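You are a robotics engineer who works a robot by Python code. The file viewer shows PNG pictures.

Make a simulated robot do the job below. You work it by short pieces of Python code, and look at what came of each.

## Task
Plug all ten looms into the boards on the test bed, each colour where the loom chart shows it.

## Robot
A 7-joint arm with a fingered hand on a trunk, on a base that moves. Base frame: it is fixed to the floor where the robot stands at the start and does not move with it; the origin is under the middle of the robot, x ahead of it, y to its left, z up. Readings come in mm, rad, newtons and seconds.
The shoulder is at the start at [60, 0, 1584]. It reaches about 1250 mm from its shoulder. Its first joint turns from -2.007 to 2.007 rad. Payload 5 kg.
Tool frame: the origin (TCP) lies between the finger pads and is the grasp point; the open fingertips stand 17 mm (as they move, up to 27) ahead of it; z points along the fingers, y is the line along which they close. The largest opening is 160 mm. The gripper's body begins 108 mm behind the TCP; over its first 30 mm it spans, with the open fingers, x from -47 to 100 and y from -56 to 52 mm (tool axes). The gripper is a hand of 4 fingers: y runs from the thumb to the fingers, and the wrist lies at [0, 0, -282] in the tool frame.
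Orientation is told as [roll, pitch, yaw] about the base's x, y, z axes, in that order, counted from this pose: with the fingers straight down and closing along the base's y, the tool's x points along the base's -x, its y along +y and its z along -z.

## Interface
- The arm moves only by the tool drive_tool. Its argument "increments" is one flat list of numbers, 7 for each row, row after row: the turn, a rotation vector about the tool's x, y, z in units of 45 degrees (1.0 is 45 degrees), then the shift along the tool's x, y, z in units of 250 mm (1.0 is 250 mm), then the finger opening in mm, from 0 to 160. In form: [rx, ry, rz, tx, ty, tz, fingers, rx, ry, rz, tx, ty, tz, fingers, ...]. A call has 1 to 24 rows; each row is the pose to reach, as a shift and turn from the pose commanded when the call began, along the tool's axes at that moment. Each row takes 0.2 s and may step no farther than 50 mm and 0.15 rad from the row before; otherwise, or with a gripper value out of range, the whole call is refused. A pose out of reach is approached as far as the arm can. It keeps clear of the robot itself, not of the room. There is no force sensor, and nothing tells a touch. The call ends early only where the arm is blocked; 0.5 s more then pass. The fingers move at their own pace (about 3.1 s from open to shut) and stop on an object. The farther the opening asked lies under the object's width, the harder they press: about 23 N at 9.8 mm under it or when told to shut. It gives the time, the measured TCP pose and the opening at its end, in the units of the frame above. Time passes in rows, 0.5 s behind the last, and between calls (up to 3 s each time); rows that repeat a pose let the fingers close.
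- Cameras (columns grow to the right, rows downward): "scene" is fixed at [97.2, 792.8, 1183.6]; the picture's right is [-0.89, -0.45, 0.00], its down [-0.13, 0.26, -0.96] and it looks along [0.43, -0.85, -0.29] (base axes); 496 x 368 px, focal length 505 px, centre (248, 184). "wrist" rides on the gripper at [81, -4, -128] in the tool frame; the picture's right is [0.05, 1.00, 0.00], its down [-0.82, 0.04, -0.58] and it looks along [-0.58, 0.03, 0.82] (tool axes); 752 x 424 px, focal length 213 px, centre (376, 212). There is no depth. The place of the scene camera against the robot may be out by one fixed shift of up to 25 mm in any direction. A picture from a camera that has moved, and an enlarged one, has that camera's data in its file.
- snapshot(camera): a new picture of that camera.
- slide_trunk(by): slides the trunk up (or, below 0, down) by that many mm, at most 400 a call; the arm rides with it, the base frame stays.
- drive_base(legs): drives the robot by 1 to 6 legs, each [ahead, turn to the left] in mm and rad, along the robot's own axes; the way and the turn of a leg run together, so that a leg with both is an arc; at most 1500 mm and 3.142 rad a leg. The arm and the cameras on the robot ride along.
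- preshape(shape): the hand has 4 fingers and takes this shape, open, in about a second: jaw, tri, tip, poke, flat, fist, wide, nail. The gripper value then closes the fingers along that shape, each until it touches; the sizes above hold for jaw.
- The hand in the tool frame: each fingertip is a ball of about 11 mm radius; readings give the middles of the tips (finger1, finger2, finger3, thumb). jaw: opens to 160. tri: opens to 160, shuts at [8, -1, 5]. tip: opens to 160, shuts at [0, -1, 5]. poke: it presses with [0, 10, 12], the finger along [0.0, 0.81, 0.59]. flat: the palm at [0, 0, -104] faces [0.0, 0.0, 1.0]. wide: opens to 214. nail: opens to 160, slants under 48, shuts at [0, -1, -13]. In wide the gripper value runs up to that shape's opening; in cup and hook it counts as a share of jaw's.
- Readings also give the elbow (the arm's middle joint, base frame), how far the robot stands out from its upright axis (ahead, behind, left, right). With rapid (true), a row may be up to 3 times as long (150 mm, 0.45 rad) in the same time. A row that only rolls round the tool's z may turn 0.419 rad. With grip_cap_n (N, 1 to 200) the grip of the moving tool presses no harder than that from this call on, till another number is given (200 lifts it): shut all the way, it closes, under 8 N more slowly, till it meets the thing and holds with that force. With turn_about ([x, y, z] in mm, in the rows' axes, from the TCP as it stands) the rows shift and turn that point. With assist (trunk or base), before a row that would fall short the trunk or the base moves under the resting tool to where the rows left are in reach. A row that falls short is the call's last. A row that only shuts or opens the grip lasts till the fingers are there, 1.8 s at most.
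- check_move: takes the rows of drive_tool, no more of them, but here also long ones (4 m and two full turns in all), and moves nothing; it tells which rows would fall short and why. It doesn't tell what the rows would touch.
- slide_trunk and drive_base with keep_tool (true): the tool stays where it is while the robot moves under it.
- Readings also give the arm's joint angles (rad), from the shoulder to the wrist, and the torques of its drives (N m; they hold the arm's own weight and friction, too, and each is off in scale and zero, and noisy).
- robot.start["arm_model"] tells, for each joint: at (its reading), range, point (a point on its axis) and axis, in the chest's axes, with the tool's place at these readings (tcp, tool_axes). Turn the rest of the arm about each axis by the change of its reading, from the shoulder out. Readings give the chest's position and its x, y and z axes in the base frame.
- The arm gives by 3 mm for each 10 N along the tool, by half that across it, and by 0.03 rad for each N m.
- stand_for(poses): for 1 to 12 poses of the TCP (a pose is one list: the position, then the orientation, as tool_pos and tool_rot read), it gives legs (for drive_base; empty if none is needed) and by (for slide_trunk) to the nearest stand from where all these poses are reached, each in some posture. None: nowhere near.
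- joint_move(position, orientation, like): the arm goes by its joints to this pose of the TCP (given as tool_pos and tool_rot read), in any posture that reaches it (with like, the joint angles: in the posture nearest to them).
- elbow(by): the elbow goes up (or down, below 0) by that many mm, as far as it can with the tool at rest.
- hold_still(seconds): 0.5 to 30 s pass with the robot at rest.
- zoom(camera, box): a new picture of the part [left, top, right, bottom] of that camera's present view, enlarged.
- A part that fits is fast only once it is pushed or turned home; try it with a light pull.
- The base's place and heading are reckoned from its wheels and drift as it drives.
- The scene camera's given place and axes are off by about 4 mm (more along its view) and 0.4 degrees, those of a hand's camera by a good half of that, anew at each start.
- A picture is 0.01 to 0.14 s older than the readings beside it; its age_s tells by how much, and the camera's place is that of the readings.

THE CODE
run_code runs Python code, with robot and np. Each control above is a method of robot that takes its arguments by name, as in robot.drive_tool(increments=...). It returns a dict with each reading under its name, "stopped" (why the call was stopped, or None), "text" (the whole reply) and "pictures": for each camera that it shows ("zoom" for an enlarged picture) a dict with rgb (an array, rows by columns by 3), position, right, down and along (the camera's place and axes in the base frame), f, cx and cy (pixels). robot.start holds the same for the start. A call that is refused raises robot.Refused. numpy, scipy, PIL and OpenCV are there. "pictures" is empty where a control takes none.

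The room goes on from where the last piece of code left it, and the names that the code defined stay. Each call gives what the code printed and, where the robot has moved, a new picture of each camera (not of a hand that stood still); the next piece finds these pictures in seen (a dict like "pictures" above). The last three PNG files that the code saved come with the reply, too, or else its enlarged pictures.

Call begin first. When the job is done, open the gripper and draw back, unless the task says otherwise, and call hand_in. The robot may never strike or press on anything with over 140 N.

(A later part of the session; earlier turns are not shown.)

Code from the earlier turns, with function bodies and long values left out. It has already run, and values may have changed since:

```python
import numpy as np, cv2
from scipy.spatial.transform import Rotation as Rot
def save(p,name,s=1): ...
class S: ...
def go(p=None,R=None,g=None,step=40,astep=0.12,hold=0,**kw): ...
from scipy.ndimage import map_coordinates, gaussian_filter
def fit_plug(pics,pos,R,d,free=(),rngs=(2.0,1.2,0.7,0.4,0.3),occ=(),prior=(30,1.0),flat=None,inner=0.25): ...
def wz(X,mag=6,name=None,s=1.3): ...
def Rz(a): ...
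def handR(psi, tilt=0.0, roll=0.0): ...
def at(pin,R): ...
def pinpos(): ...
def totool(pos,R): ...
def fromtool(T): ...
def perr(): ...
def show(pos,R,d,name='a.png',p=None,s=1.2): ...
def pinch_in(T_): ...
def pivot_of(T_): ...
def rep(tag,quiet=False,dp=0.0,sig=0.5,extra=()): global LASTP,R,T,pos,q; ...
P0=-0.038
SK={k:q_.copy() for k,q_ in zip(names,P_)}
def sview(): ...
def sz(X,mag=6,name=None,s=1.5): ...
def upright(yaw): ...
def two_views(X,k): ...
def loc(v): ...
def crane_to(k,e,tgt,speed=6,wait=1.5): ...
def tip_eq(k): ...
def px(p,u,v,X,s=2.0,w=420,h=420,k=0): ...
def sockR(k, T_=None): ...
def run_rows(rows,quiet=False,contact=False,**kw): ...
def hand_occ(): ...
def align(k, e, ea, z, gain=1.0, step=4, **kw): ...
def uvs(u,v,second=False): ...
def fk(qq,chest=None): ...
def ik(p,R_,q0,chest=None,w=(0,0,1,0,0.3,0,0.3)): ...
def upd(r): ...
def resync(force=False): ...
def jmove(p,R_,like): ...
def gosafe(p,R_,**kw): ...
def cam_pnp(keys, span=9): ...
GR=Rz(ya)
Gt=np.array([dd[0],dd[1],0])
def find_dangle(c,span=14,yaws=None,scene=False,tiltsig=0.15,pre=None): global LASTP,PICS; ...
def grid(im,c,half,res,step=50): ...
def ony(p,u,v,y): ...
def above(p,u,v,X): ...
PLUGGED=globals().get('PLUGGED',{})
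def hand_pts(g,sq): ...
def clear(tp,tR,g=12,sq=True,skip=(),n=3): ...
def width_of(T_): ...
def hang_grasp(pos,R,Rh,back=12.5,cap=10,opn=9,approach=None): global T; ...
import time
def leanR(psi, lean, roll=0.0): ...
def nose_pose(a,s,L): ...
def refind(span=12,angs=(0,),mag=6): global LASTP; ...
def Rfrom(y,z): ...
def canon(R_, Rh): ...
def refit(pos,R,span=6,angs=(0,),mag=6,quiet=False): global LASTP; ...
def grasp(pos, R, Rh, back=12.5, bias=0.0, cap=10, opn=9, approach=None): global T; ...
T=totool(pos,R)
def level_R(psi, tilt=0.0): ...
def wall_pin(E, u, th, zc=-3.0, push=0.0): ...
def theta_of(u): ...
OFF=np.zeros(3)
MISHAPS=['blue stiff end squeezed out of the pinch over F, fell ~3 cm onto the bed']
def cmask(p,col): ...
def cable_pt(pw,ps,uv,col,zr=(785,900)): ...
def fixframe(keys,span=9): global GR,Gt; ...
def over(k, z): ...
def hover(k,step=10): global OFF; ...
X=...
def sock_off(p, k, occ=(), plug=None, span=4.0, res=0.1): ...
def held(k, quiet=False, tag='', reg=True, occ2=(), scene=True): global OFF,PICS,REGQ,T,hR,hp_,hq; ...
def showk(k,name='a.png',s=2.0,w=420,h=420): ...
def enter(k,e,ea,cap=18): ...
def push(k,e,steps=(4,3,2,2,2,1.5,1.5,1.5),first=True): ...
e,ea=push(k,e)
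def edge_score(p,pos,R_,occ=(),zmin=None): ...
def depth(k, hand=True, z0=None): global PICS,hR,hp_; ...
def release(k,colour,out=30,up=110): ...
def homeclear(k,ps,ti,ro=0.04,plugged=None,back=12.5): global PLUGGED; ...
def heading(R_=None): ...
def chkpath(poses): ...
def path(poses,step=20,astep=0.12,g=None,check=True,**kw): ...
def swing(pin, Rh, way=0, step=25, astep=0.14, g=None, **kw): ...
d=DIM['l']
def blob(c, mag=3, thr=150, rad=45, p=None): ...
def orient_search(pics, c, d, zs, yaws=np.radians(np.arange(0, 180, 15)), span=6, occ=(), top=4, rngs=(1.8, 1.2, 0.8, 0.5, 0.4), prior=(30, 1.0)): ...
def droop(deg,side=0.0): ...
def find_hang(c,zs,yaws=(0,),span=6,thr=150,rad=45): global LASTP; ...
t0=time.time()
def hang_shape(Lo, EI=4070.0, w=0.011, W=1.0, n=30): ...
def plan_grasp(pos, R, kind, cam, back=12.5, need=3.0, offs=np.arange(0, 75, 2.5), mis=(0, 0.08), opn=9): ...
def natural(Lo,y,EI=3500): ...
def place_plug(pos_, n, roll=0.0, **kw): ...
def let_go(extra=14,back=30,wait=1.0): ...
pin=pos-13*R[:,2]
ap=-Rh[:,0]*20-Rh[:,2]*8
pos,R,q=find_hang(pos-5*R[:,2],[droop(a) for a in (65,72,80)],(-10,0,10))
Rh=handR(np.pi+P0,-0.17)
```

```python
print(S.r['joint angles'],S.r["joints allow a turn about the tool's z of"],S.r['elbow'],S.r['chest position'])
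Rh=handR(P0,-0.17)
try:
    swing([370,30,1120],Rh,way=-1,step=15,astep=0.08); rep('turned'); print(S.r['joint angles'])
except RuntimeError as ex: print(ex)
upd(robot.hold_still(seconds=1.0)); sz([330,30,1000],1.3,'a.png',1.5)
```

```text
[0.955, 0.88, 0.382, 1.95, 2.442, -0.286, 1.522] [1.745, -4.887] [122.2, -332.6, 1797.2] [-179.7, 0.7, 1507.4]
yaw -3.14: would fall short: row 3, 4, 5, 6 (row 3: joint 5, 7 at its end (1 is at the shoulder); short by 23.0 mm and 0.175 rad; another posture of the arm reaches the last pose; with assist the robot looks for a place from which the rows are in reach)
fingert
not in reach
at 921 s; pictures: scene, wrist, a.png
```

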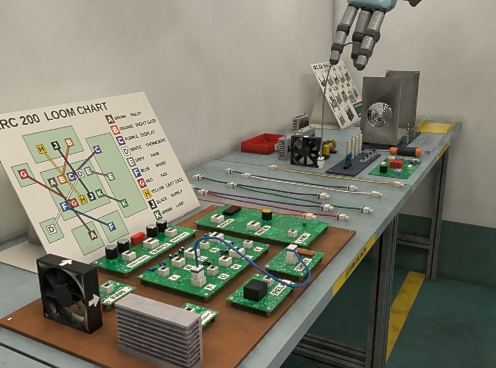

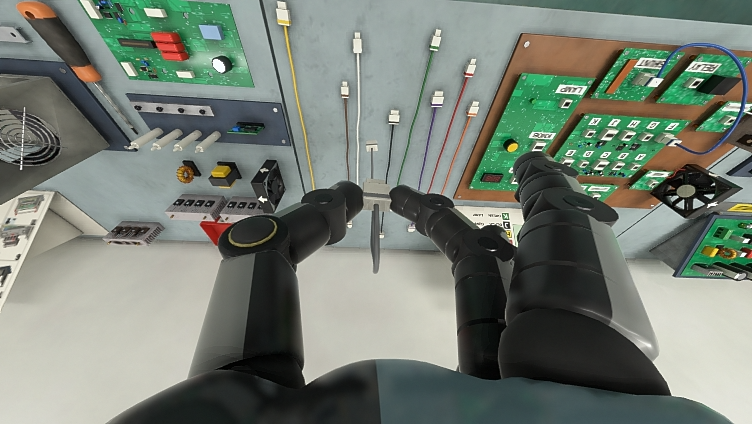

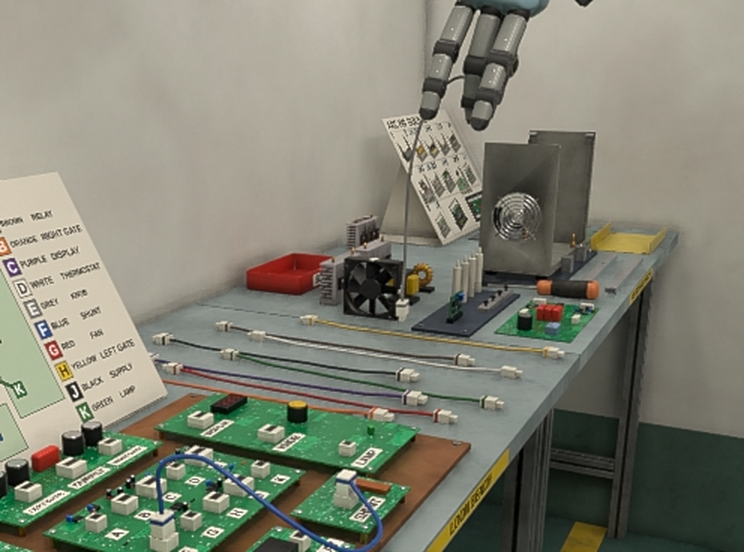

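```python
Rh=handR(np.pi+P0,-0.1); gosafe(at([400,-250,1170],Rh),Rh,step=15,quiet=True); q0=np.array(S.r['joint angles']); print(q0)
Rh=handR(P0,-0.17); p=at([380,0,1170],Rh); seed=q0.copy(); seed[4]-=np.pi; seed[5]*=-1
qq,e=ik(GR.T@(p-Gt),GR.T@Rh,seed,w=(0,0,1,0,0.3,0,0.1)); print(qq,e); assert e<0.1 and abs(qq[4])<1.8
t0=S.r['time']; jmove(p,Rh,qq); print(S.r['time']-t0); upd(robot.hold_still(seconds=1.5)); rep('turned'); sz([330,30,1000],1.3,'a.png',1.5)
```

```text
[ 0.78  0.71  0.4   2.11  2.48 -0.34  1.73]
[ 0.35  0.72  0.42  2.11 -0.49  0.59  2.04] 8.520830740474939e-05
Traceback (most recent call last):
  File "code173", line 4, in <module>
    t0=S.r['time']; jmove(p,Rh,qq); print(S.r['time']-t0); upd(robot.hold_still(seconds=1.5)); rep('turned'); sz([330,30,1000],1.3,'a.png',1.5)
                    ~~~~~^^^^^^^^^
Refused: it found no way there; nothing moved
at 924 s; pictures: scene, wrist
```

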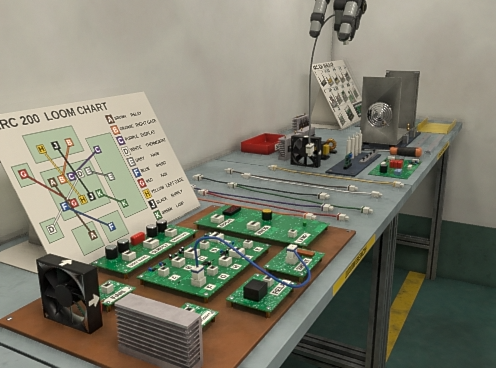

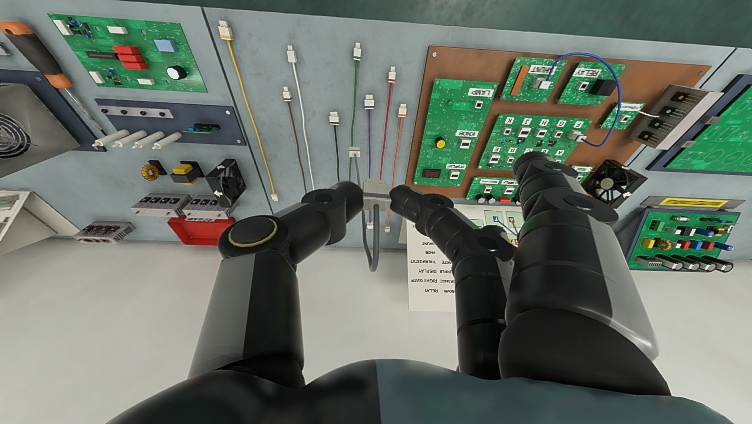

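```python
r=upd(robot.elbow(by=-150)); print(r['stopped'],r['joint angles'],r['elbow'],perr())
resync()
Rh=handR(P0,-0.17); swing([370,30,1130],Rh,way=1,step=15,astep=0.08); print(S.r['joint angles'],S.r['elbow']); upd(robot.hold_still(seconds=1.0)); rep('turned'); sz([330,30,1000],1.3,'a.png',1.5)
```

```text
None [1.292, 1.1, 1.098, 2.105, 1.733, -0.871, 2.244] [32.0, -430.4, 1719.0] (array([-1.09, -2.77,  1.88]), array([ 0.01, -0.  , -0.  ]))
resync [-1.09 -2.77  1.88] [ 7.79 -0.61 -1.95]
yaw 3.14: would fall short: row 6 (row 6: joint 5, 7 at its end (1 is at the shoulder); short by 19.0 mm and 2.112 rad; another posture of the arm reaches the last pose; with assist the robot looks for a place from which the rows are in reach)
fingertips at th
Traceback (most recent call last):
  File "code174", line 3, in <module>
    Rh=handR(P0,-0.17); swing([370,30,1130],Rh,way=1,step=15,astep=0.08); print(S.r['joint angles'],S.r['elbow']); upd(robot.hold_still(seconds=1.0)); rep('turned'); sz([330,30,1000],1.3,'a.png',1.5)
                        ~~~~~^^^^^^^^^^^^^^^^^^^^^^^^^^^^^^^^^^^^^^^^^^^
RuntimeError: not in reach
at 929 s; pictures: scene, wrist
```

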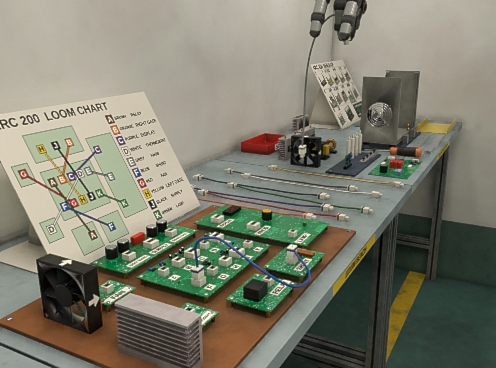

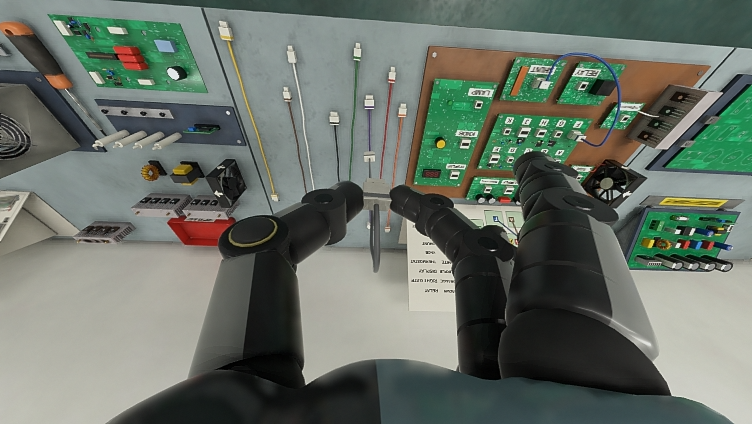

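```python
src='''
def enc(rows,p0,Ra):
    out=[]; prev=np.zeros(3)
    for p,R_,g in rows:
        v=Rot.from_matrix(Ra.T@R_).as_rotvec(); n=np.linalg.norm(v)
        if n>1e-6:
            v2=v*(1-2*np.pi/n)
            if np.linalg.norm(v2-prev)<np.linalg.norm(v-prev): v=v2
        prev=v; out+=list(v/(np.pi/4))+list(Ra.T@(p-p0)/250)+[float(g)]
    return [float(x) for x in out]
'''
open('/workdir/runs/start0/h23.py','a').write(src); exec(src)
Rh=handR(P0,-0.17); swing([370,30,1130],Rh,way=1,step=15,astep=0.08); print(S.r['joint angles'],S.r['elbow']); upd(robot.hold_still(seconds=1.0)); rep('turned'); sz([330,30,1000],1.3,'a.png',1.5)
```

```text
[0.836, 1.365, 1.213, 2.115, 1.74, -1.23, -0.382] [230.7, -346.8, 1595.2]
turned g 16.9 pin [ -0.02   0.62 -12.57] piv 76.2 wdir [-0.07  1.    0.06] q 0.99 idle [98.2  3.8] [93.8  4.3]
at 942 s; pictures: scene, wrist, a.png
```

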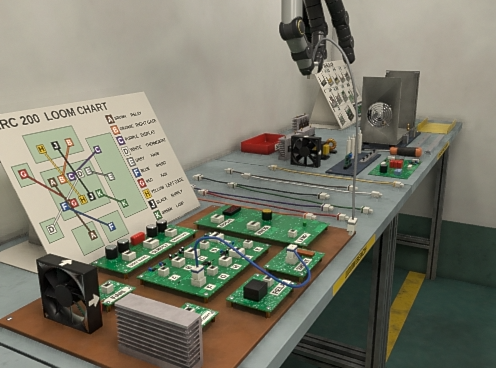

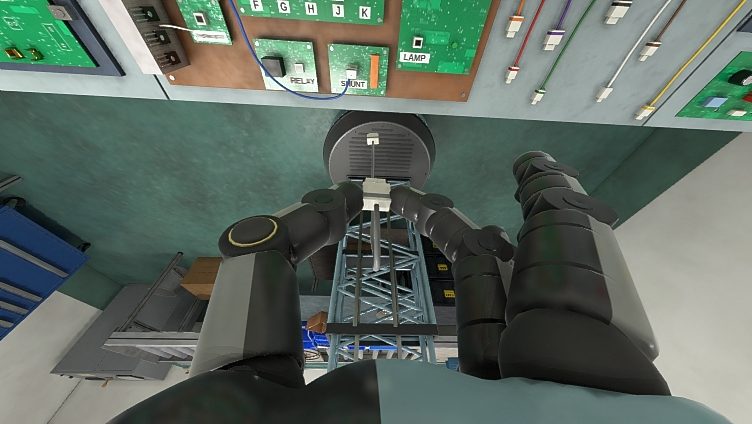

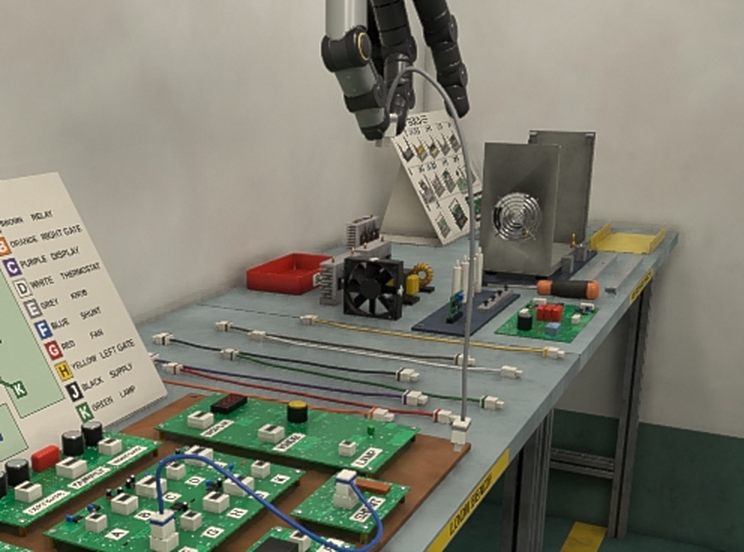

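```python
k='E'; p,Rh=over(k,9); print(clear(over(k,-8)[0],Rh,17,True,skip=(k,)),Rh[:,2],np.degrees(heading(Rh)))
path([(at([335,35,1000],Rh),Rh),(at([335,35,880],Rh),Rh),(at([420,35,858],Rh),Rh)],step=15); a=sz([340,35,790],2)
path([(at([546,44,848],Rh),Rh)],step=8); rep('at E'); print(S.r['joint angles'],S.r['elbow'])
b=sz([420,35,810],2); save(np.hstack([a['rgb'],b['rgb']]),'a.png',1.5)
```

```text
[(-1.4, 'idle+30', 'DISPLAY'), (5.7, 'th', 'D'), (8.4, 'thnail', 'main')] [-0.24 -0.06 -0.97] 2.793045230908877
at E g 17.0 pin [ -0.06   0.61 -12.6 ] piv 75.6 wdir [-0.07  1.    0.07] q 0.93 idle [98.2  3.8] [93.8  4.3]
[0.461, 1.791, 1.023, 1.253, 1.66, -1.197, -0.84] [324.1, -193.8, 1380.3]
at 952 s; pictures: scene, wrist, a.png
```

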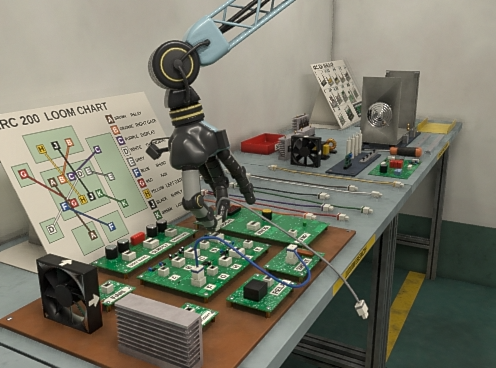

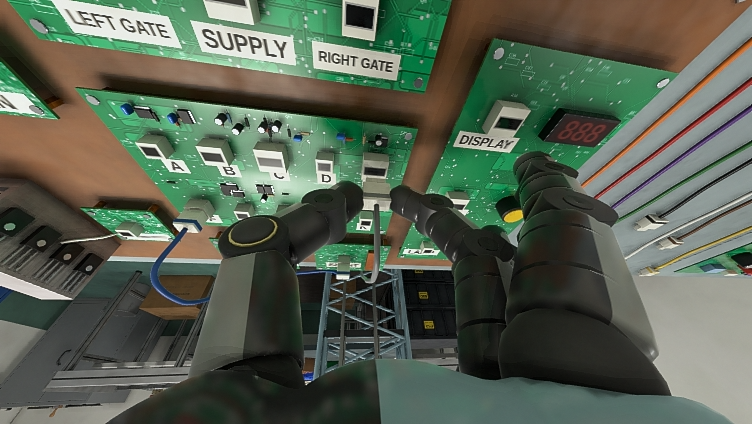

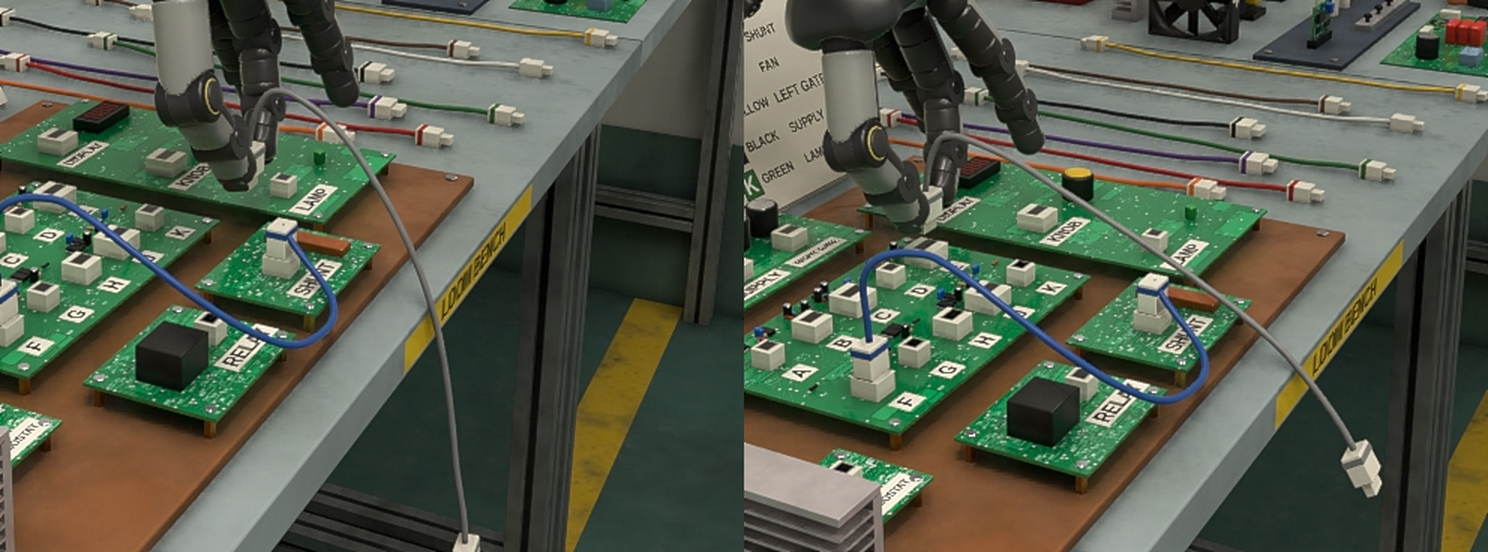

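```python
e,ea=hover(k); e,ea=enter(k,e,ea); showk(k)
```

```text
clear when home [(-1.3, 'idle+30', 'DISPLAY'), (5.6, 'th', 'D'), (8.4, 'thnail', 'main')]
 tip [ 4.05 -0.46  9.23] ang [ 0.1  0.2 -0.1] q 0.56 reg 28 17 pin [ -0.14   0.63 -12.56] piv 76 OFF [-4.01  0.64 -0.19] g 17.0
 tip [-1.68 -0.75  3.72] ang [-0.2 -1.7  0.4] q 0.56 reg 28 18 pin [  0.14   0.53 -12.69] piv 74 OFF [-1.98  1.19 -0.04] g 17.1
 tip [-4.62 -1.2  -0.16] ang [ 0.2  1.9 -0.1] q 0.69 reg 27 15 pin [  0.78  -0.43 -12.48] piv 76 OFF [1.31 1.35 1.87] g 17.7
 tip [-1.75  0.88 -0.33] ang [ 0.8  2.1 -0.2] q 0.64 reg 28 13 pin [  0.88  -0.67 -12.86] piv 77 OFF [1.1  0.1  3.35] g 17.7
 tip [1.24 0.38 1.28] ang [ 1.  -0.5  0.1] q 0.75 reg 26 13 pin [  0.96  -0.22 -13.15] piv 75 OFF [-0.15  0.71  3.26] g 17.7
Traceback (most recent call last):
  File "code177", line 1, in <module>
    e,ea=hover(k); e,ea=enter(k,e,ea); showk(k)
                        ~~~~~^^^^^^^^
AssertionError
at 955 s; pictures: scene, wrist, 1302_zoom.png, 1304_zoom.png, 1305_zoom.png
```

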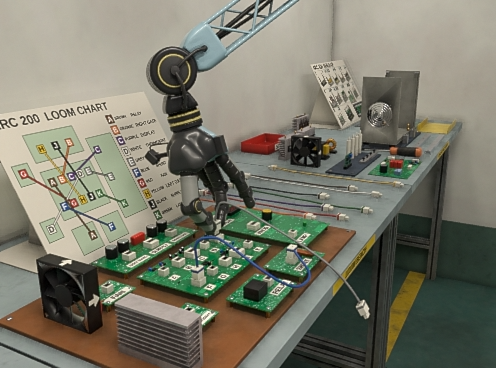

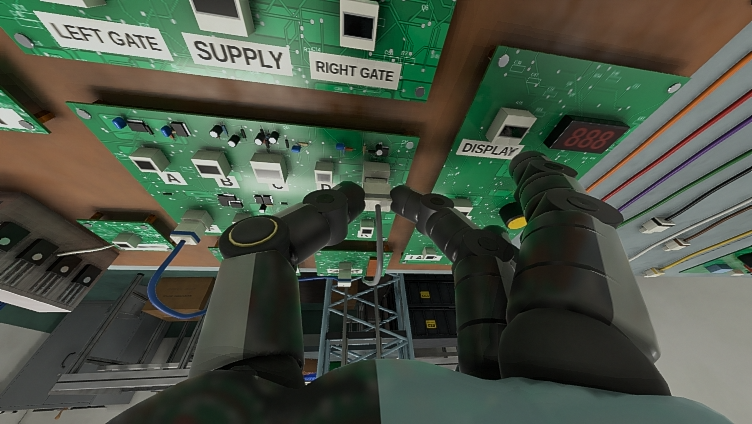

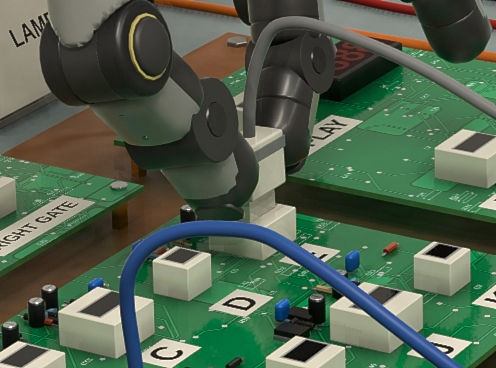

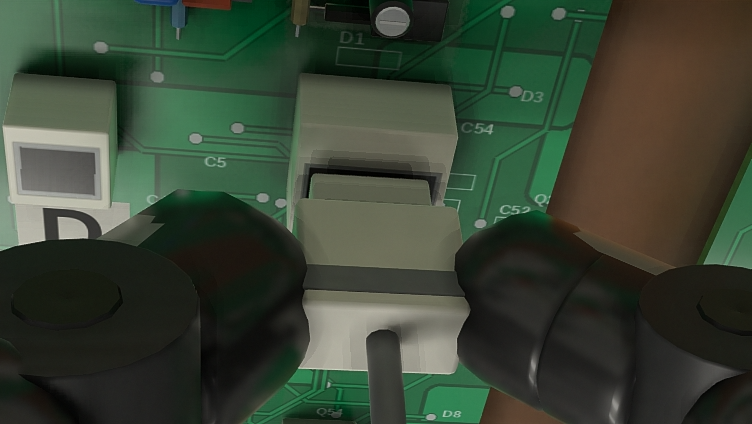

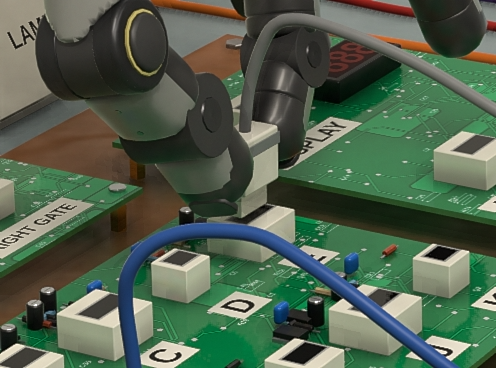

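```python
src='''
def held(k,quiet=False,tag='',reg=4.5,scene=True,span=8):
    # pose of the held plug against socket k: wrist picture for grip and mouth, scene picture for depth along the wrist ray
    global T,hp_,hR,hq,PICS,OFF,REGQ,SQ
    P0_,R0_=fromtool(T); pw=wz((P0_+SK[k]+OFF)/2 if np.linalg.norm(P0_-SK[k])<45 else P0_,6); REGQ=(0,0); occ=hand_occ()
    pp=pinpos(); pi0=pinch_in(T); pri=lambda p_,R_:(R_.T@(pp-p_)-pi0)/np.array([0.6,2,0.6]); res=[]
    for rg in ((0.8,0.5,0.35,0.3),(1.6,1,0.6,0.4,0.3)):
        res.append(fit_plug([pw],P0_,R0_,d,rngs=rg,occ=occ,prior=(5,0.06),flat=pri,zmin=SK[k][2]+OFF[2]))
        if res[-1][3]>0.85: break
    P1,R1,d_,hq=max(res,key=lambda r:r[3])
    if hq>0.5: T=totool(P1,R1)
    else: P1,R1=P0_,R0_
    if reg:
        pw2=dict(pw); pw2['position']=pw['position']-OFF
        off,REGQ=sock_off(pw2,k,[(a-OFF,b-OFF,r) for a,b,r in occ],(P1-OFF,R1),span=reg)
        if min(REGQ)>2.0: OFF=OFF+off
        else: print('weak registration',REGQ,off)
    PICS=[pw]; SQ=0
    if scene:
        ps_=sz(P1-OFF,6); PICS.append(ps_); ray_=SK[k]+OFF-pw['position']; ray_/=np.linalg.norm(ray_); ss=np.arange(-span,span+.01,0.4); sc=[]
        nrm=np.cross(ray_,P1-ps_['position']); nrm/=np.linalg.norm(nrm)
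        for s in ss:
            o=OFF-s*ray_; oc=[(a-o,b-o,r) for a,b,r in occ]
            sc.append(max(edge_score(ps_,P1-o+t*nrm,R1,oc,SK[k][2]) for t in (-0.45,0,0.45)))
        sc=np.array(sc); sm=gaussian_filter(sc,0.7); i=sm.argmax(); far=np.abs(ss-ss[i])>1.7; SQ=sm[i]/sm[far].max()
        w=np.clip(sm-0.85*sm[i],0,None)*~far; s=(w*ss).sum()/w.sum()
        if SQ>1.08: OFF=OFF-s*ray_
        else: print('weak depth %.2f at %.1f'%(SQ,s))
    pw['position']=pw['position']-OFF; hp_=P1-OFF; hR=R1
    e=Rz(-P0)@(hp_+8*hR[:,2]-SK[k]); Rw=max([upright(P0),upright(P0+np.pi)],key=lambda R_:np.trace(R_.T@hR))
    ea=Rot.from_matrix(hR@Rw.T).as_rotvec()
    if not quiet: print(tag,'tip',e,'ang',np.degrees(ea).round(1),'q %.2f'%hq,'reg %.0f %.0f'%REGQ,'dq %.2f'%SQ,'pin',pinch_in(T),'piv %.0f'%np.degrees(pivot_of(T)),'OFF',OFF,'g',S.g)
    return e,ea
'''
open('/workdir/runs/start0/h24.py','w').write(src); exec(src)
t0=time.time(); e,ea=held(k); print(time.time()-t0); e,ea=held(k); showk(k)
```

```text
tip [0.83 0.56 1.65] ang [ 1.2 -0.4 -0.1] q 0.86 reg 14 12 dq 2.03 pin [  0.18  -0.06 -12.33] piv 76 OFF [1.   0.73 3.72] g 17.7
2.3655641078948975
 tip [0.76 0.54 1.57] ang [ 1.2 -0.3 -0. ] q 0.87 reg 15 11 dq 2.03 pin [ -0.15   0.01 -11.99] piv 76 OFF [1.35 0.79 4.14] g 17.7
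at 955 s; pictures: a.png
```

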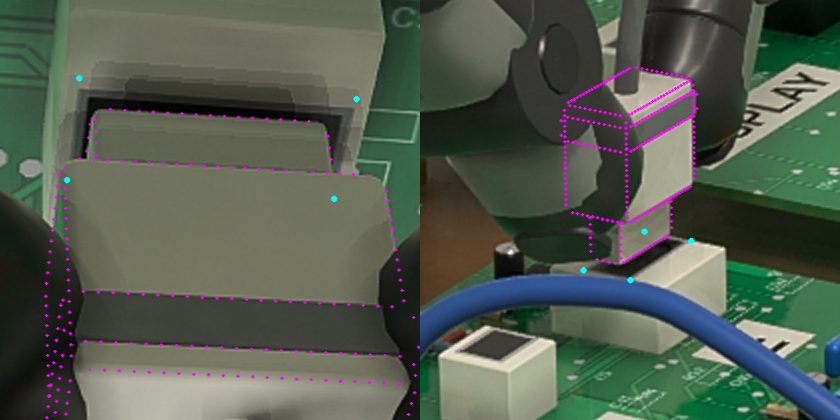

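```python
src='''
def push(k,e,steps=(4.5,3,2.5,2,2,1.5,1.5),first=True,twist=0.0,lift=0.0):
    # twist: yaw of the hand about the plug once the nose is in; lift: roll that raises the idle fingers
    tot=0; z=e[2]
    for i,s in enumerate(steps):
        if i==0 and first: run_rows([(S.cp-loc([0.7*e[0],0.7*e[1],zz]),S.cR,S.cg) for zz in np.linspace(0,s,4)],quiet=True,contact=True)
        else:
            Q=(Rz(twist)@Rot.from_rotvec(-lift*S.cR[:,0]).as_matrix()) if i==1 else np.eye(3); pp=pinpos()
            go(pp+Q@(S.cp-pp)-[0,0,s],Q@S.cR,step=1.5,astep=0.025,quiet=True,contact=True)
        tot+=s; z,c=depth(k); print('push %.1f'%tot,'tip %.1f'%z,'c',c,'give',perr()[0],'g',S.g)
        if z<-7.7 or (first and i==1 and z>-1.2): break
    return z
def seat(k):
    go(S.cp-[0,0,1.5],step=1.5,quiet=True,contact=True); z0,c=depth(k); g0=perr()[0][2]; print('seated',z0,c,'give %.1f'%g0)
    go(S.cp+[0,0,max(4.5,min(9,g0+2.0))],step=1.5,quiet=True,contact=True); z,c=depth(k); print('pull',z,c,'give',perr()[0],'g',S.g); return z
'''
open('/workdir/runs/start0/h24.py','a').write(src); exec(src)
z=push(k,e,twist=-0.06); showk(k,s=2.5,w=600,h=600)
```

```text
push 4.5 tip -1.2 c 2.0 give [ 0.55 -1.07 -2.19] g 17.7
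push 7.5 tip -3.2 c 2.06 give [-0.15 -0.3  -1.  ] g 17.6
push 10.0 tip -4.0 c 1.91 give [ 0.45 -1.2  -0.29] g 17.6
push 12.0 tip -6.8 c 2.17 give [-0.44 -0.8  -0.1 ] g 17.3
push 14.0 tip -8.2 c 2.06 give [ 0.17 -0.71  0.41] g 17.2
at 959 s; pictures: scene, wrist, a.png
```

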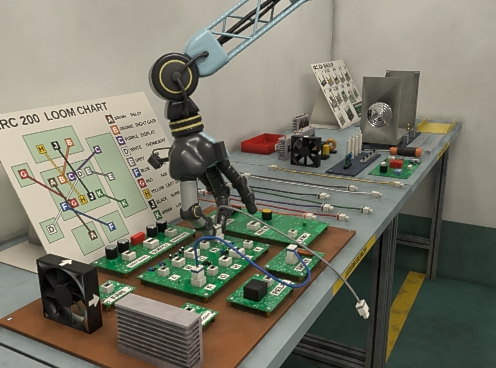

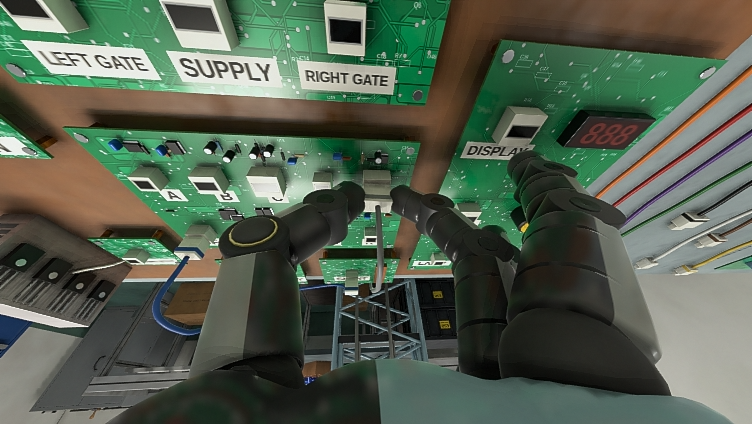

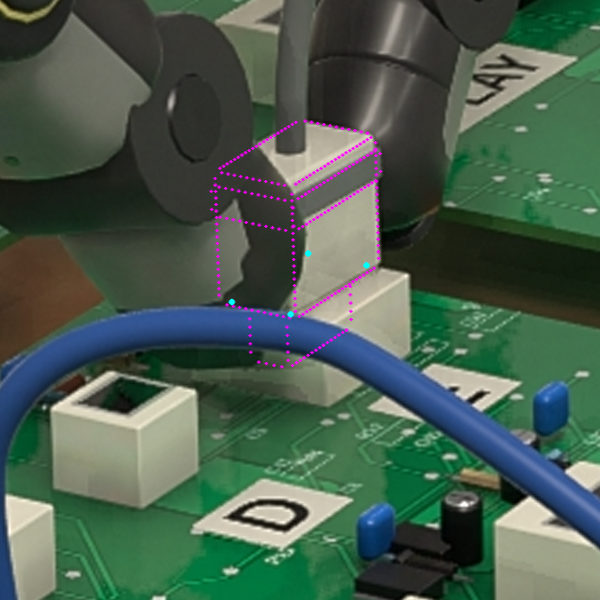

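```python
src='''
def seat(k):
    go(S.cp-[0,0,1.5],step=1.5,quiet=True,contact=True); z0,c=depth(k); g0=(perr()[0]-G0)[2]; print('seated',z0,c,'give %.1f'%g0)
    go(S.cp+[0,0,max(4.5,min(9,g0+2.3))],step=1.5,quiet=True,contact=True); z,c=depth(k); print('pull',z,c,'give',perr()[0]-G0,'g',S.g); return z
def release(k,colour,out=30,up=110,extra=9):
    e=perr()[0]-G0; go(S.cp+[0,0,min(0,e[2])],quiet=True,contact=True)
    go(g=width_of(T)+extra,hold=3,quiet=True,contact=True); PLUGGED[k]=colour; resync()
    go(S.cp+[0,0,25],step=6,quiet=True); x=S.cR[:,0]*[1,1,0]
    gosafe(S.cp+x*out+[0,0,25],S.cR,step=10,quiet=True); gosafe(S.cp+[0,0,up-50],S.cR,step=15,quiet=True)
    print('home?',k,depth(k,False))
def hover(k,step=10,z=10):
    global OFF,G0
    p,Rh=over(k,0-8); print('clear when home',clear(p,Rh,width_of(T)-3,True,skip=(k,)))
    OFF=np.zeros(3); p,Rh=over(k,z); gosafe(p,Rh,step=step,astep=0.06,quiet=True); G0=perr()[0]
    e,ea=held(k,reg=6); assert hq>0.5 and np.abs(e[:2]).max()<8
    align(k,e,ea,4.5); G0=(G0+perr()[0])/2; e,ea=held(k,span=5); assert hq>0.5
    return e,ea
'''
open('/workdir/runs/start0/h24.py','a').write(src); exec(src)
G0=np.array([0.3,-0.8,-3.2]); z=seat(k); assert z<-7.5
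release(k,'grey'); resync(True); sz([420,35,810],2,'a.png',2)
```

```text
seated -8.25 2.13 give 4.8
pull -8.5 2.62 give [-0.25 -1.   -0.8 ] g 16.8
home? E (np.float64(-8.75), np.float64(2.21))
resync [ 0.69 -0.04 -4.67] [-7.71 -1.59  1.05]
at 967 s; pictures: scene, wrist, a.png
```

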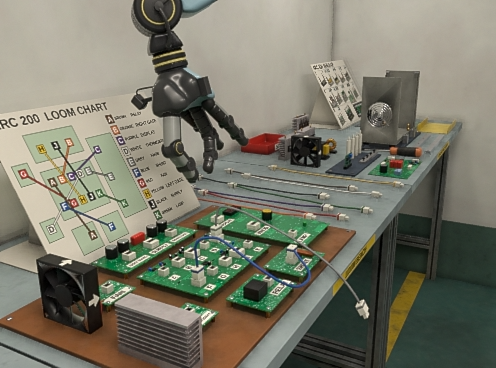

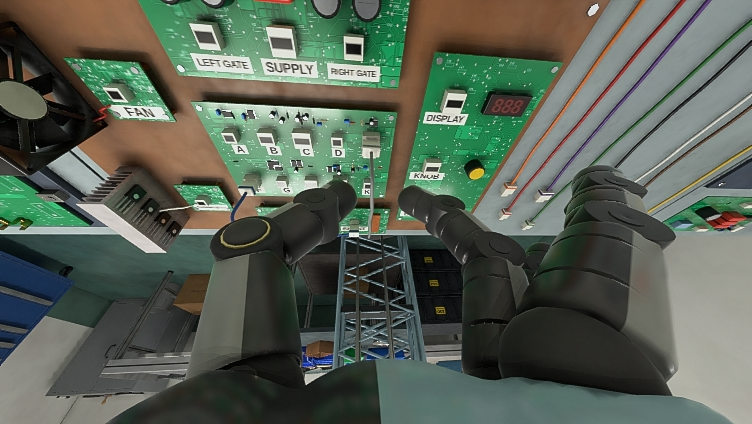

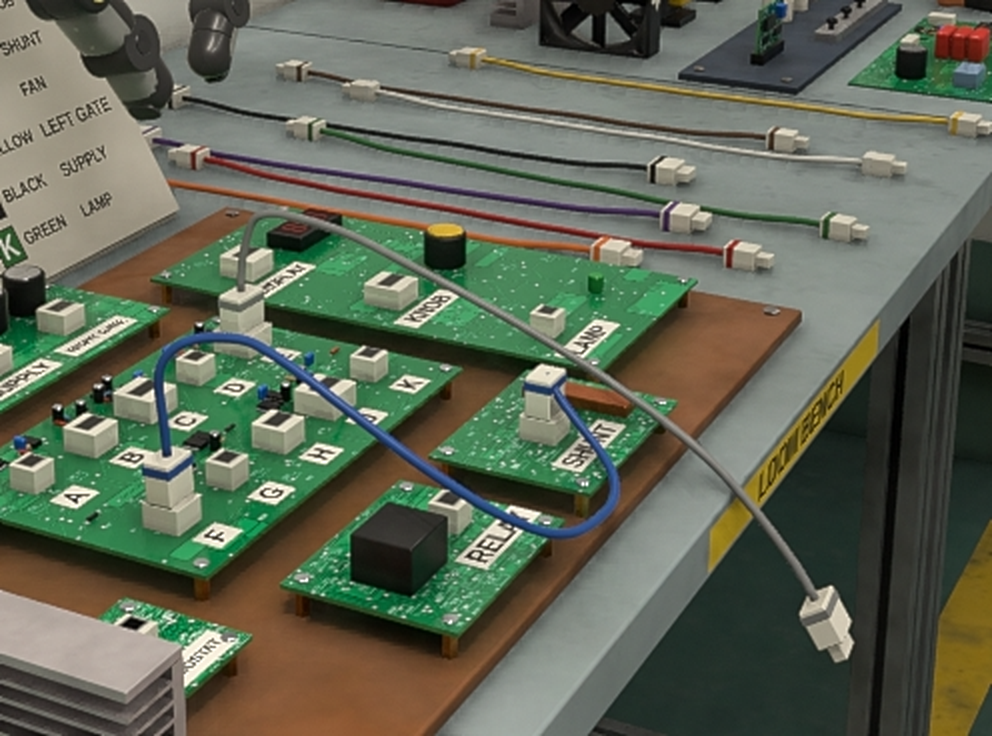

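```python
Rh=handR(P0); swing([420,40,980],Rh,g=32); Rh=handR(np.pi+P0); swing([200,35,900],Rh); gosafe(at([205,35,780],Rh),Rh,step=15,quiet=True); print(S.r['joint angles'],S.r['elbow'])
X=blob([250,35,725]); print(X)
pos,R,q=find_hang(X,[droop(a,s) for a in (55,70,85) for s in (-0.15,0,0.15)],np.arange(0,180,15)); show(pos,R,d)
```

```text
OFF COURSE [ 6.58 -0.39  3.36] [-0.   -0.    0.08] time: 974.5
tool_pos: [202.0, 35.9, 910.4]
tool_rot: [-0.001, 0.004, 0.055]
grip_width: 31.0
shape: tip
fingertips: [[29.8, 123.8, -15.0], [0.0, 25.6, 5.6], [-30.2, 124.6, -14.9], [-0.2, -29.2, 3.4]]
joint angles: [1.038, 1.854, 0.841, 2.347, 0.838, -1.307, 3.014]
joint torques: [0.25, -27.67, 12.74
Traceback (most recent call last):
  File "code181", line 1, in <module>
    Rh=handR(P0); swing([420,40,980],Rh,g=32); Rh=handR(np.pi+P0); swing([200,35,900],Rh); gosafe(at([205,35,780],Rh),Rh,step=15,quiet=True); print(S.r['joint angles'],S.r['elbow'])
                                                                   ~~~~~^^^^^^^^^^^^^^^^^
RuntimeError: off course
at 974 s; pictures: scene, wrist
```

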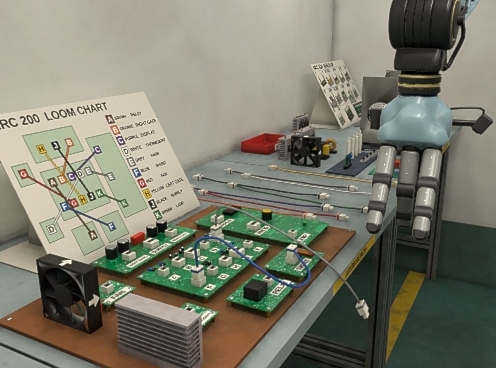

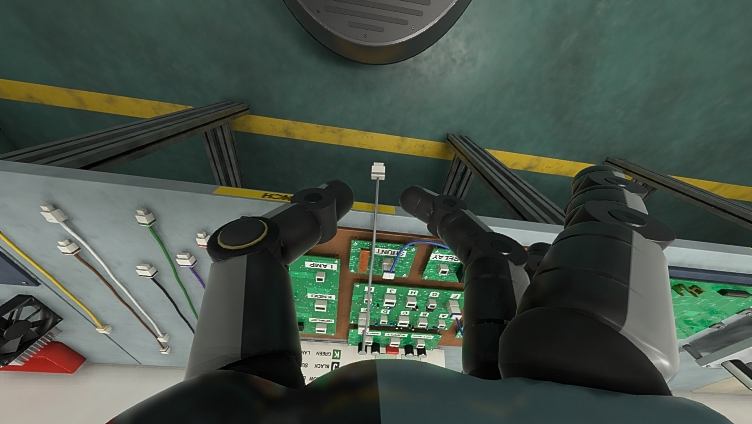

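```python
resync(True); Rh=handR(np.pi+0.15); gosafe(at([230,35,1000],Rh),Rh,quiet=True)
swing([260,35,1000],handR(P0),way=1); print(S.r['joint angles'])
r=upd(robot.elbow(by=300)); print(r['joint angles'],r['elbow']); resync(True)
Rh=handR(np.pi+P0); p=at([240,35,1000],Rh)
qq,e=ik(GR.T@(p-Gt),GR.T@Rh,np.array([-0.6,1.1,-0.55,2.3,-0.8,-0.65,-0.4]),w=(0,0,3,0,0.1,0,0.1)); print(qq,e)
try: jmove(p,Rh,qq)
except robot.Refused as ex: print(ex)
print(S.r['joint angles'],S.r['elbow'])
```

```text
resync [ 6.58 -0.39  3.36] [-2.52 -0.2  84.15]
[0.679, 1.293, 0.768, 2.381, 1.145, -0.82, 0.18]
[-0.021, 0.993, 0.096, 2.379, 0.328, -0.234, 1.33] [320.9, 1.4, 1746.6]
resync [ 0.08 -0.04 -0.62] [ 3.94  2.55 -0.45]
[-0.69  1.15 -0.55  2.42 -1.   -0.61 -0.2 ] 4.6242123821552324e-05
joint move None [ 0.27 -0.57  0.1 ] [-0.675, 1.122, -0.511, 2.421, -0.976, -0.562, -0.237]
[-0.675, 1.122, -0.511, 2.421, -0.976, -0.562, -0.237] [265.7, 265.9, 1691.9]
at 988 s; pictures: scene, wrist
```

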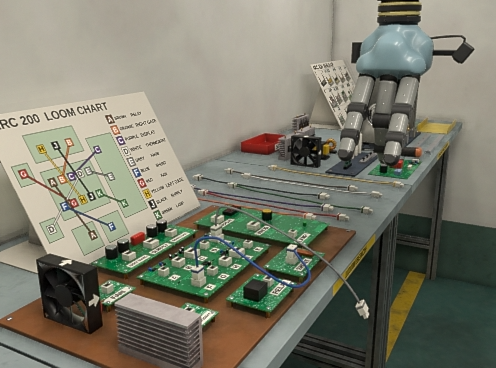

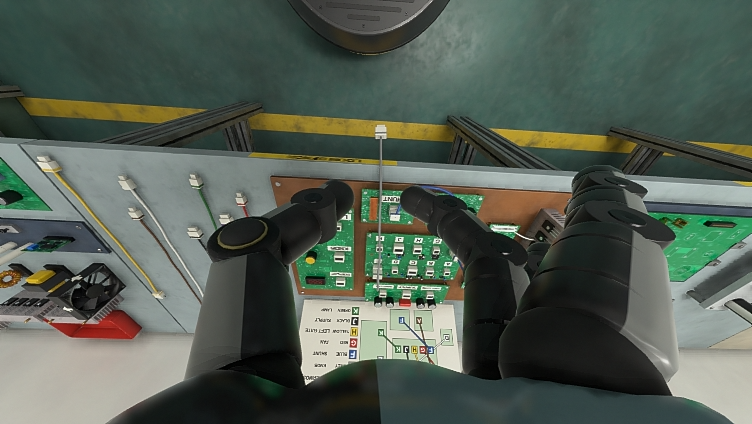

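```python
r=upd(robot.slide_trunk(by=-80)); resync(True); print(r['chest position'])
gosafe(at([330,60,920],Rh),Rh,quiet=True); fixframe(('RELAY','LAMP','G','J','KNOB'))
gosafe(at([215,38,900],Rh),Rh,quiet=True); gosafe(at([215,38,770],Rh),Rh,step=15,quiet=True); print(S.r['joint angles'],S.r['elbow'])
X=blob([245,38,725]); print(X)
pos,R,q=find_hang(X,[droop(a,s) for a in (55,70,85) for s in (0,)],(-15,0,15)); show(pos,R,d)
```

```text
resync [  0.32  -0.27 -80.5 ] [-3.17 -0.18  1.15]
[-179.0, -0.1, 1428.3]
   RELAY [ 1.77 -0.05] 0.48
   LAMP [ 1.33 -5.18] 0.1
   G [ 2.29 -0.06] 0.41
   J [ 2.03 -0.04] 0.72
   KNOB [ 2.34 -0.41] 0.5
frame fix [-1.31  0.34 -0.72] [ 0.17  0.35 -1.46] res 0.02
[-0.702, 1.485, -0.426, 2.232, -0.71, -0.696, -0.319] [281.4, 300.1, 1434.4]
[256.27  44.18 733.06]
hang [259.29  44.76 720.17] nose [-0.52 -0.   -0.85] droop 59 width [-0.06  1.    0.03] q 0.83 from edge 47
at 994 s; pictures: scene, wrist, a.png
```

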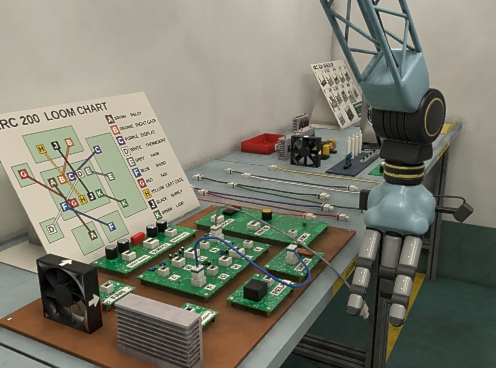

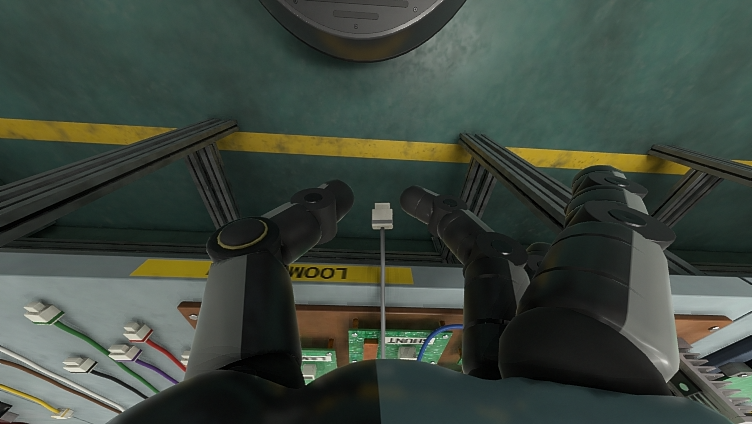

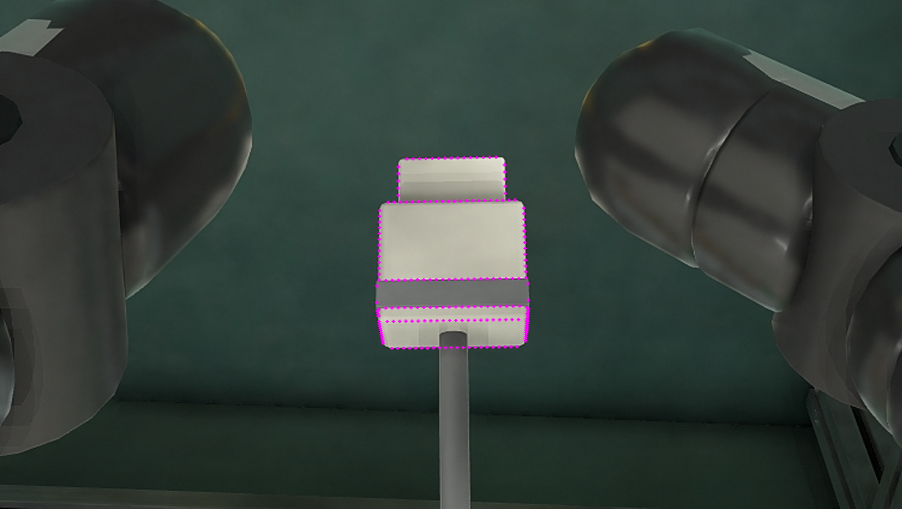

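```python
Rh=plan_grasp(pos,R,'w',-1,back=12,mis=(0,0.08,0.15),need=4)
grasp(pos,R,Rh,back=12,cap=9)
rear=pos-18*R[:,2]; n=droop(88)
place_plug(rear+18*n+[-2,0,0],n,0.7,step=5,astep=0.07); rep('placed'); a=sz([270,45,750],4); print(S.r['joint angles'])
let_go(extra=16,back=25,wait=2.0)
pos,R,q=find_hang(pos-5*R[:,2],[droop(a,s) for a in (55,70,88) for s in (0,)],np.arange(-60,61,15)); show(pos,R,d); b=sz([270,45,750],4); save(np.hstack([a['rgb'],b['rgb']]),'b.png')
```

```text
plan: off 25.0 mis -0.08 (4.7, 'idle-30', 'bench') heading 187 z [-0.12  0.06 -0.99]
clear [(7.5, 'th', 'bench'), (30.6, 'idle-30', 'bed')] [(4.7, 'idle-30', 'bench'), (27.8, 'idle-30', 'bed')]
plug [258.85  44.39 720.28] nose [-0.53 -0.01 -0.85] width [-0.05  1.    0.03] q 0.82
around [ -0.1    0.26 -11.23] 0.83
closed g 18.1 pin [  0.    -1.03 -11.26] piv 64.6 wdir [-0.07  1.    0.04] q 0.73 idle [104.    1.2] [100.   3.]
place [(-30.5, 'idle-30', 'bench'), (-11.2, 'idle-30', 'bed')] hand z [ 0.31 -0.26 -0.91]
STOPPED: stopped in row 14: the arm was blocked; the commanded pose is now the measured one [245.33  53.72 728.11]
Traceback (most recent call last):
  File "code184", line 4, in <module>
    place_plug(rear+18*n+[-2,0,0],n,0.7,step=5,astep=0.07); rep('placed'); a=sz([270,45,750],4); print(S.r['joint angles'])
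    ~~~~~~~~~~^^^^^^^^^^^^^^^^^^^^^^^^^^^^^^^^^^^^^^^^^^^^
RuntimeError: stopped
at 1004 s; pictures: scene, wrist, 1372_zoom.png, 1374_zoom.png, 1377_zoom.png
```

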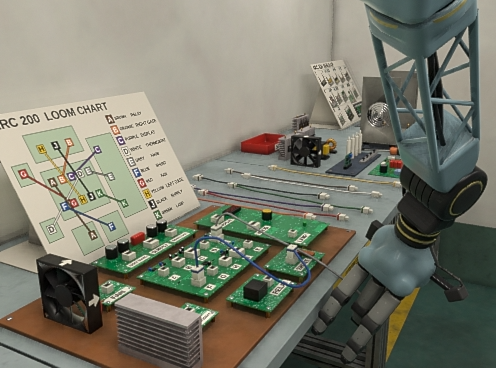

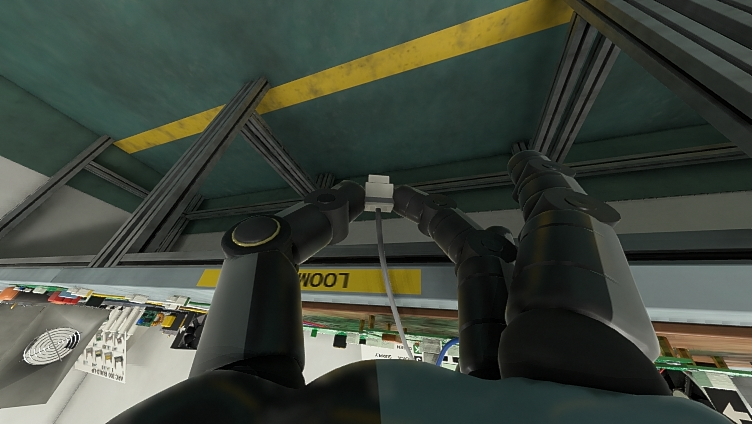

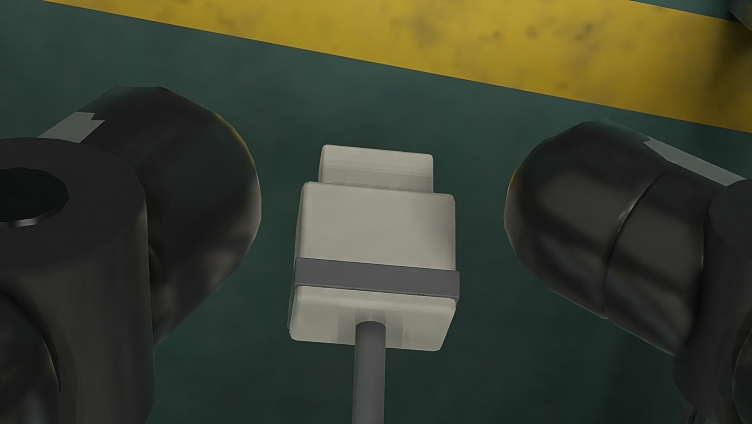

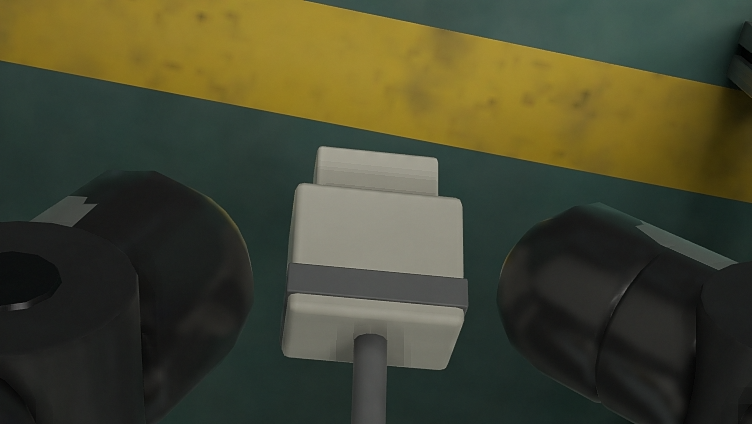

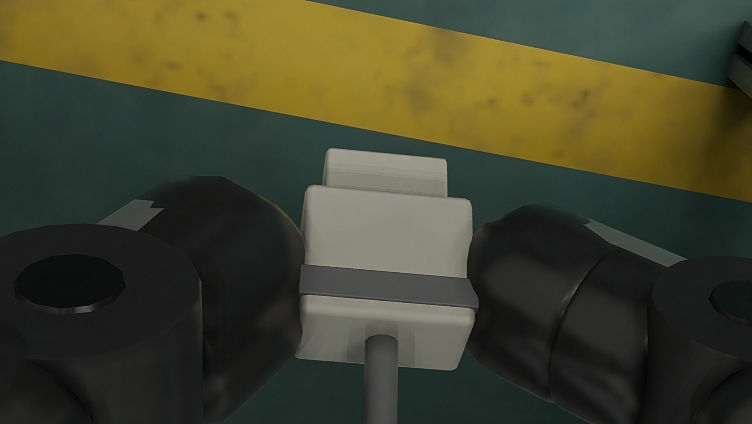

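```python
MISHAPS.append('an idle finger pressed on the bench front edge until the arm stopped itself (wrong roll direction)')
print(S.r['text'][:700])
src='''
_run_rows=globals().get('_run_rows',run_rows)
def run_rows(rows,quiet=False,contact=False,allow=-2.5,skip=(),**kw):
    sq=S.cg<3; c0=clear(S.cp,S.cR,max(S.g,2),sq,skip=skip,n=1)[0][0]
    for j,(p,R_,g) in enumerate(rows):
        if j and p is rows[j-1][0]: continue
        c=clear(p,R_,max(S.g,2) if g<3 else g,g<3,skip=skip,n=1)[0]
        if c[0]<min(allow,c0-0.5): print('GUARD row',j,c,p); raise RuntimeError('guard')
    return _run_rows(rows,quiet=quiet,contact=contact,**kw)
'''
open('/workdir/runs/start0/h24.py','a').write(src); exec(src)
resync(True); print(clear(S.cp,S.cR,S.g,True)); rep('now'); show(pos,R,d); print(depth('E',False))
```

```text
time: 1003.3
tool_pos: [241.2, 55.1, 730.7]
tool_rot: [-0.104, -0.393, -0.34]
grip_width: 18.1
shape: tip
fingertips: [[30.7, 94.8, 5.3], [0.4, 18.9, 5.5], [-29.4, 101.2, 2.2], [-0.3, -19.2, 4.4]]
joint angles: [-1.063, 1.663, -0.386, 2.159, 0.031, -0.648, -0.168]
joint torques: [0.09, -32.48, -9.66, 8.96, 1.71, -0.15, 1.36]
elbow: [144.4, 412.9, 1343.2]
joints allow a turn about the tool's z of: [4.538, -0.175]
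trunk travel left (down, up): [-785.0, 205.0]
robot x, y, heading: [-178.3, 0.1, -0.025]
stands out: [496.0, 310.0, 520.0, 350.0]
chest position: [-176.6, -0.1, 1430.6]
chest axes: [[0.9997, -0.0263, -0.0008], [0.0263, 0.9997, -0.0001], [0.0008, 0.0, 1.0]]
stopped in row 14: the arm 
resync [0. 0. 0.] [0. 0. 0.]
[(-5.3, 'idle-30', 'bench'), (14.1, 'idle-30', 'beam'), (37.3, 'idle-30', 'bed')]
now g 18.1 pin [  0.18  -1.11 -11.24] piv 54.4 wdir [-0.05  1.    0.07] q 0.71 idle [94.8  5.3] [101.2   2.2]
(np.float64(-8.75), np.float64(1.93))
at 1008 s; pictures: a.png
```

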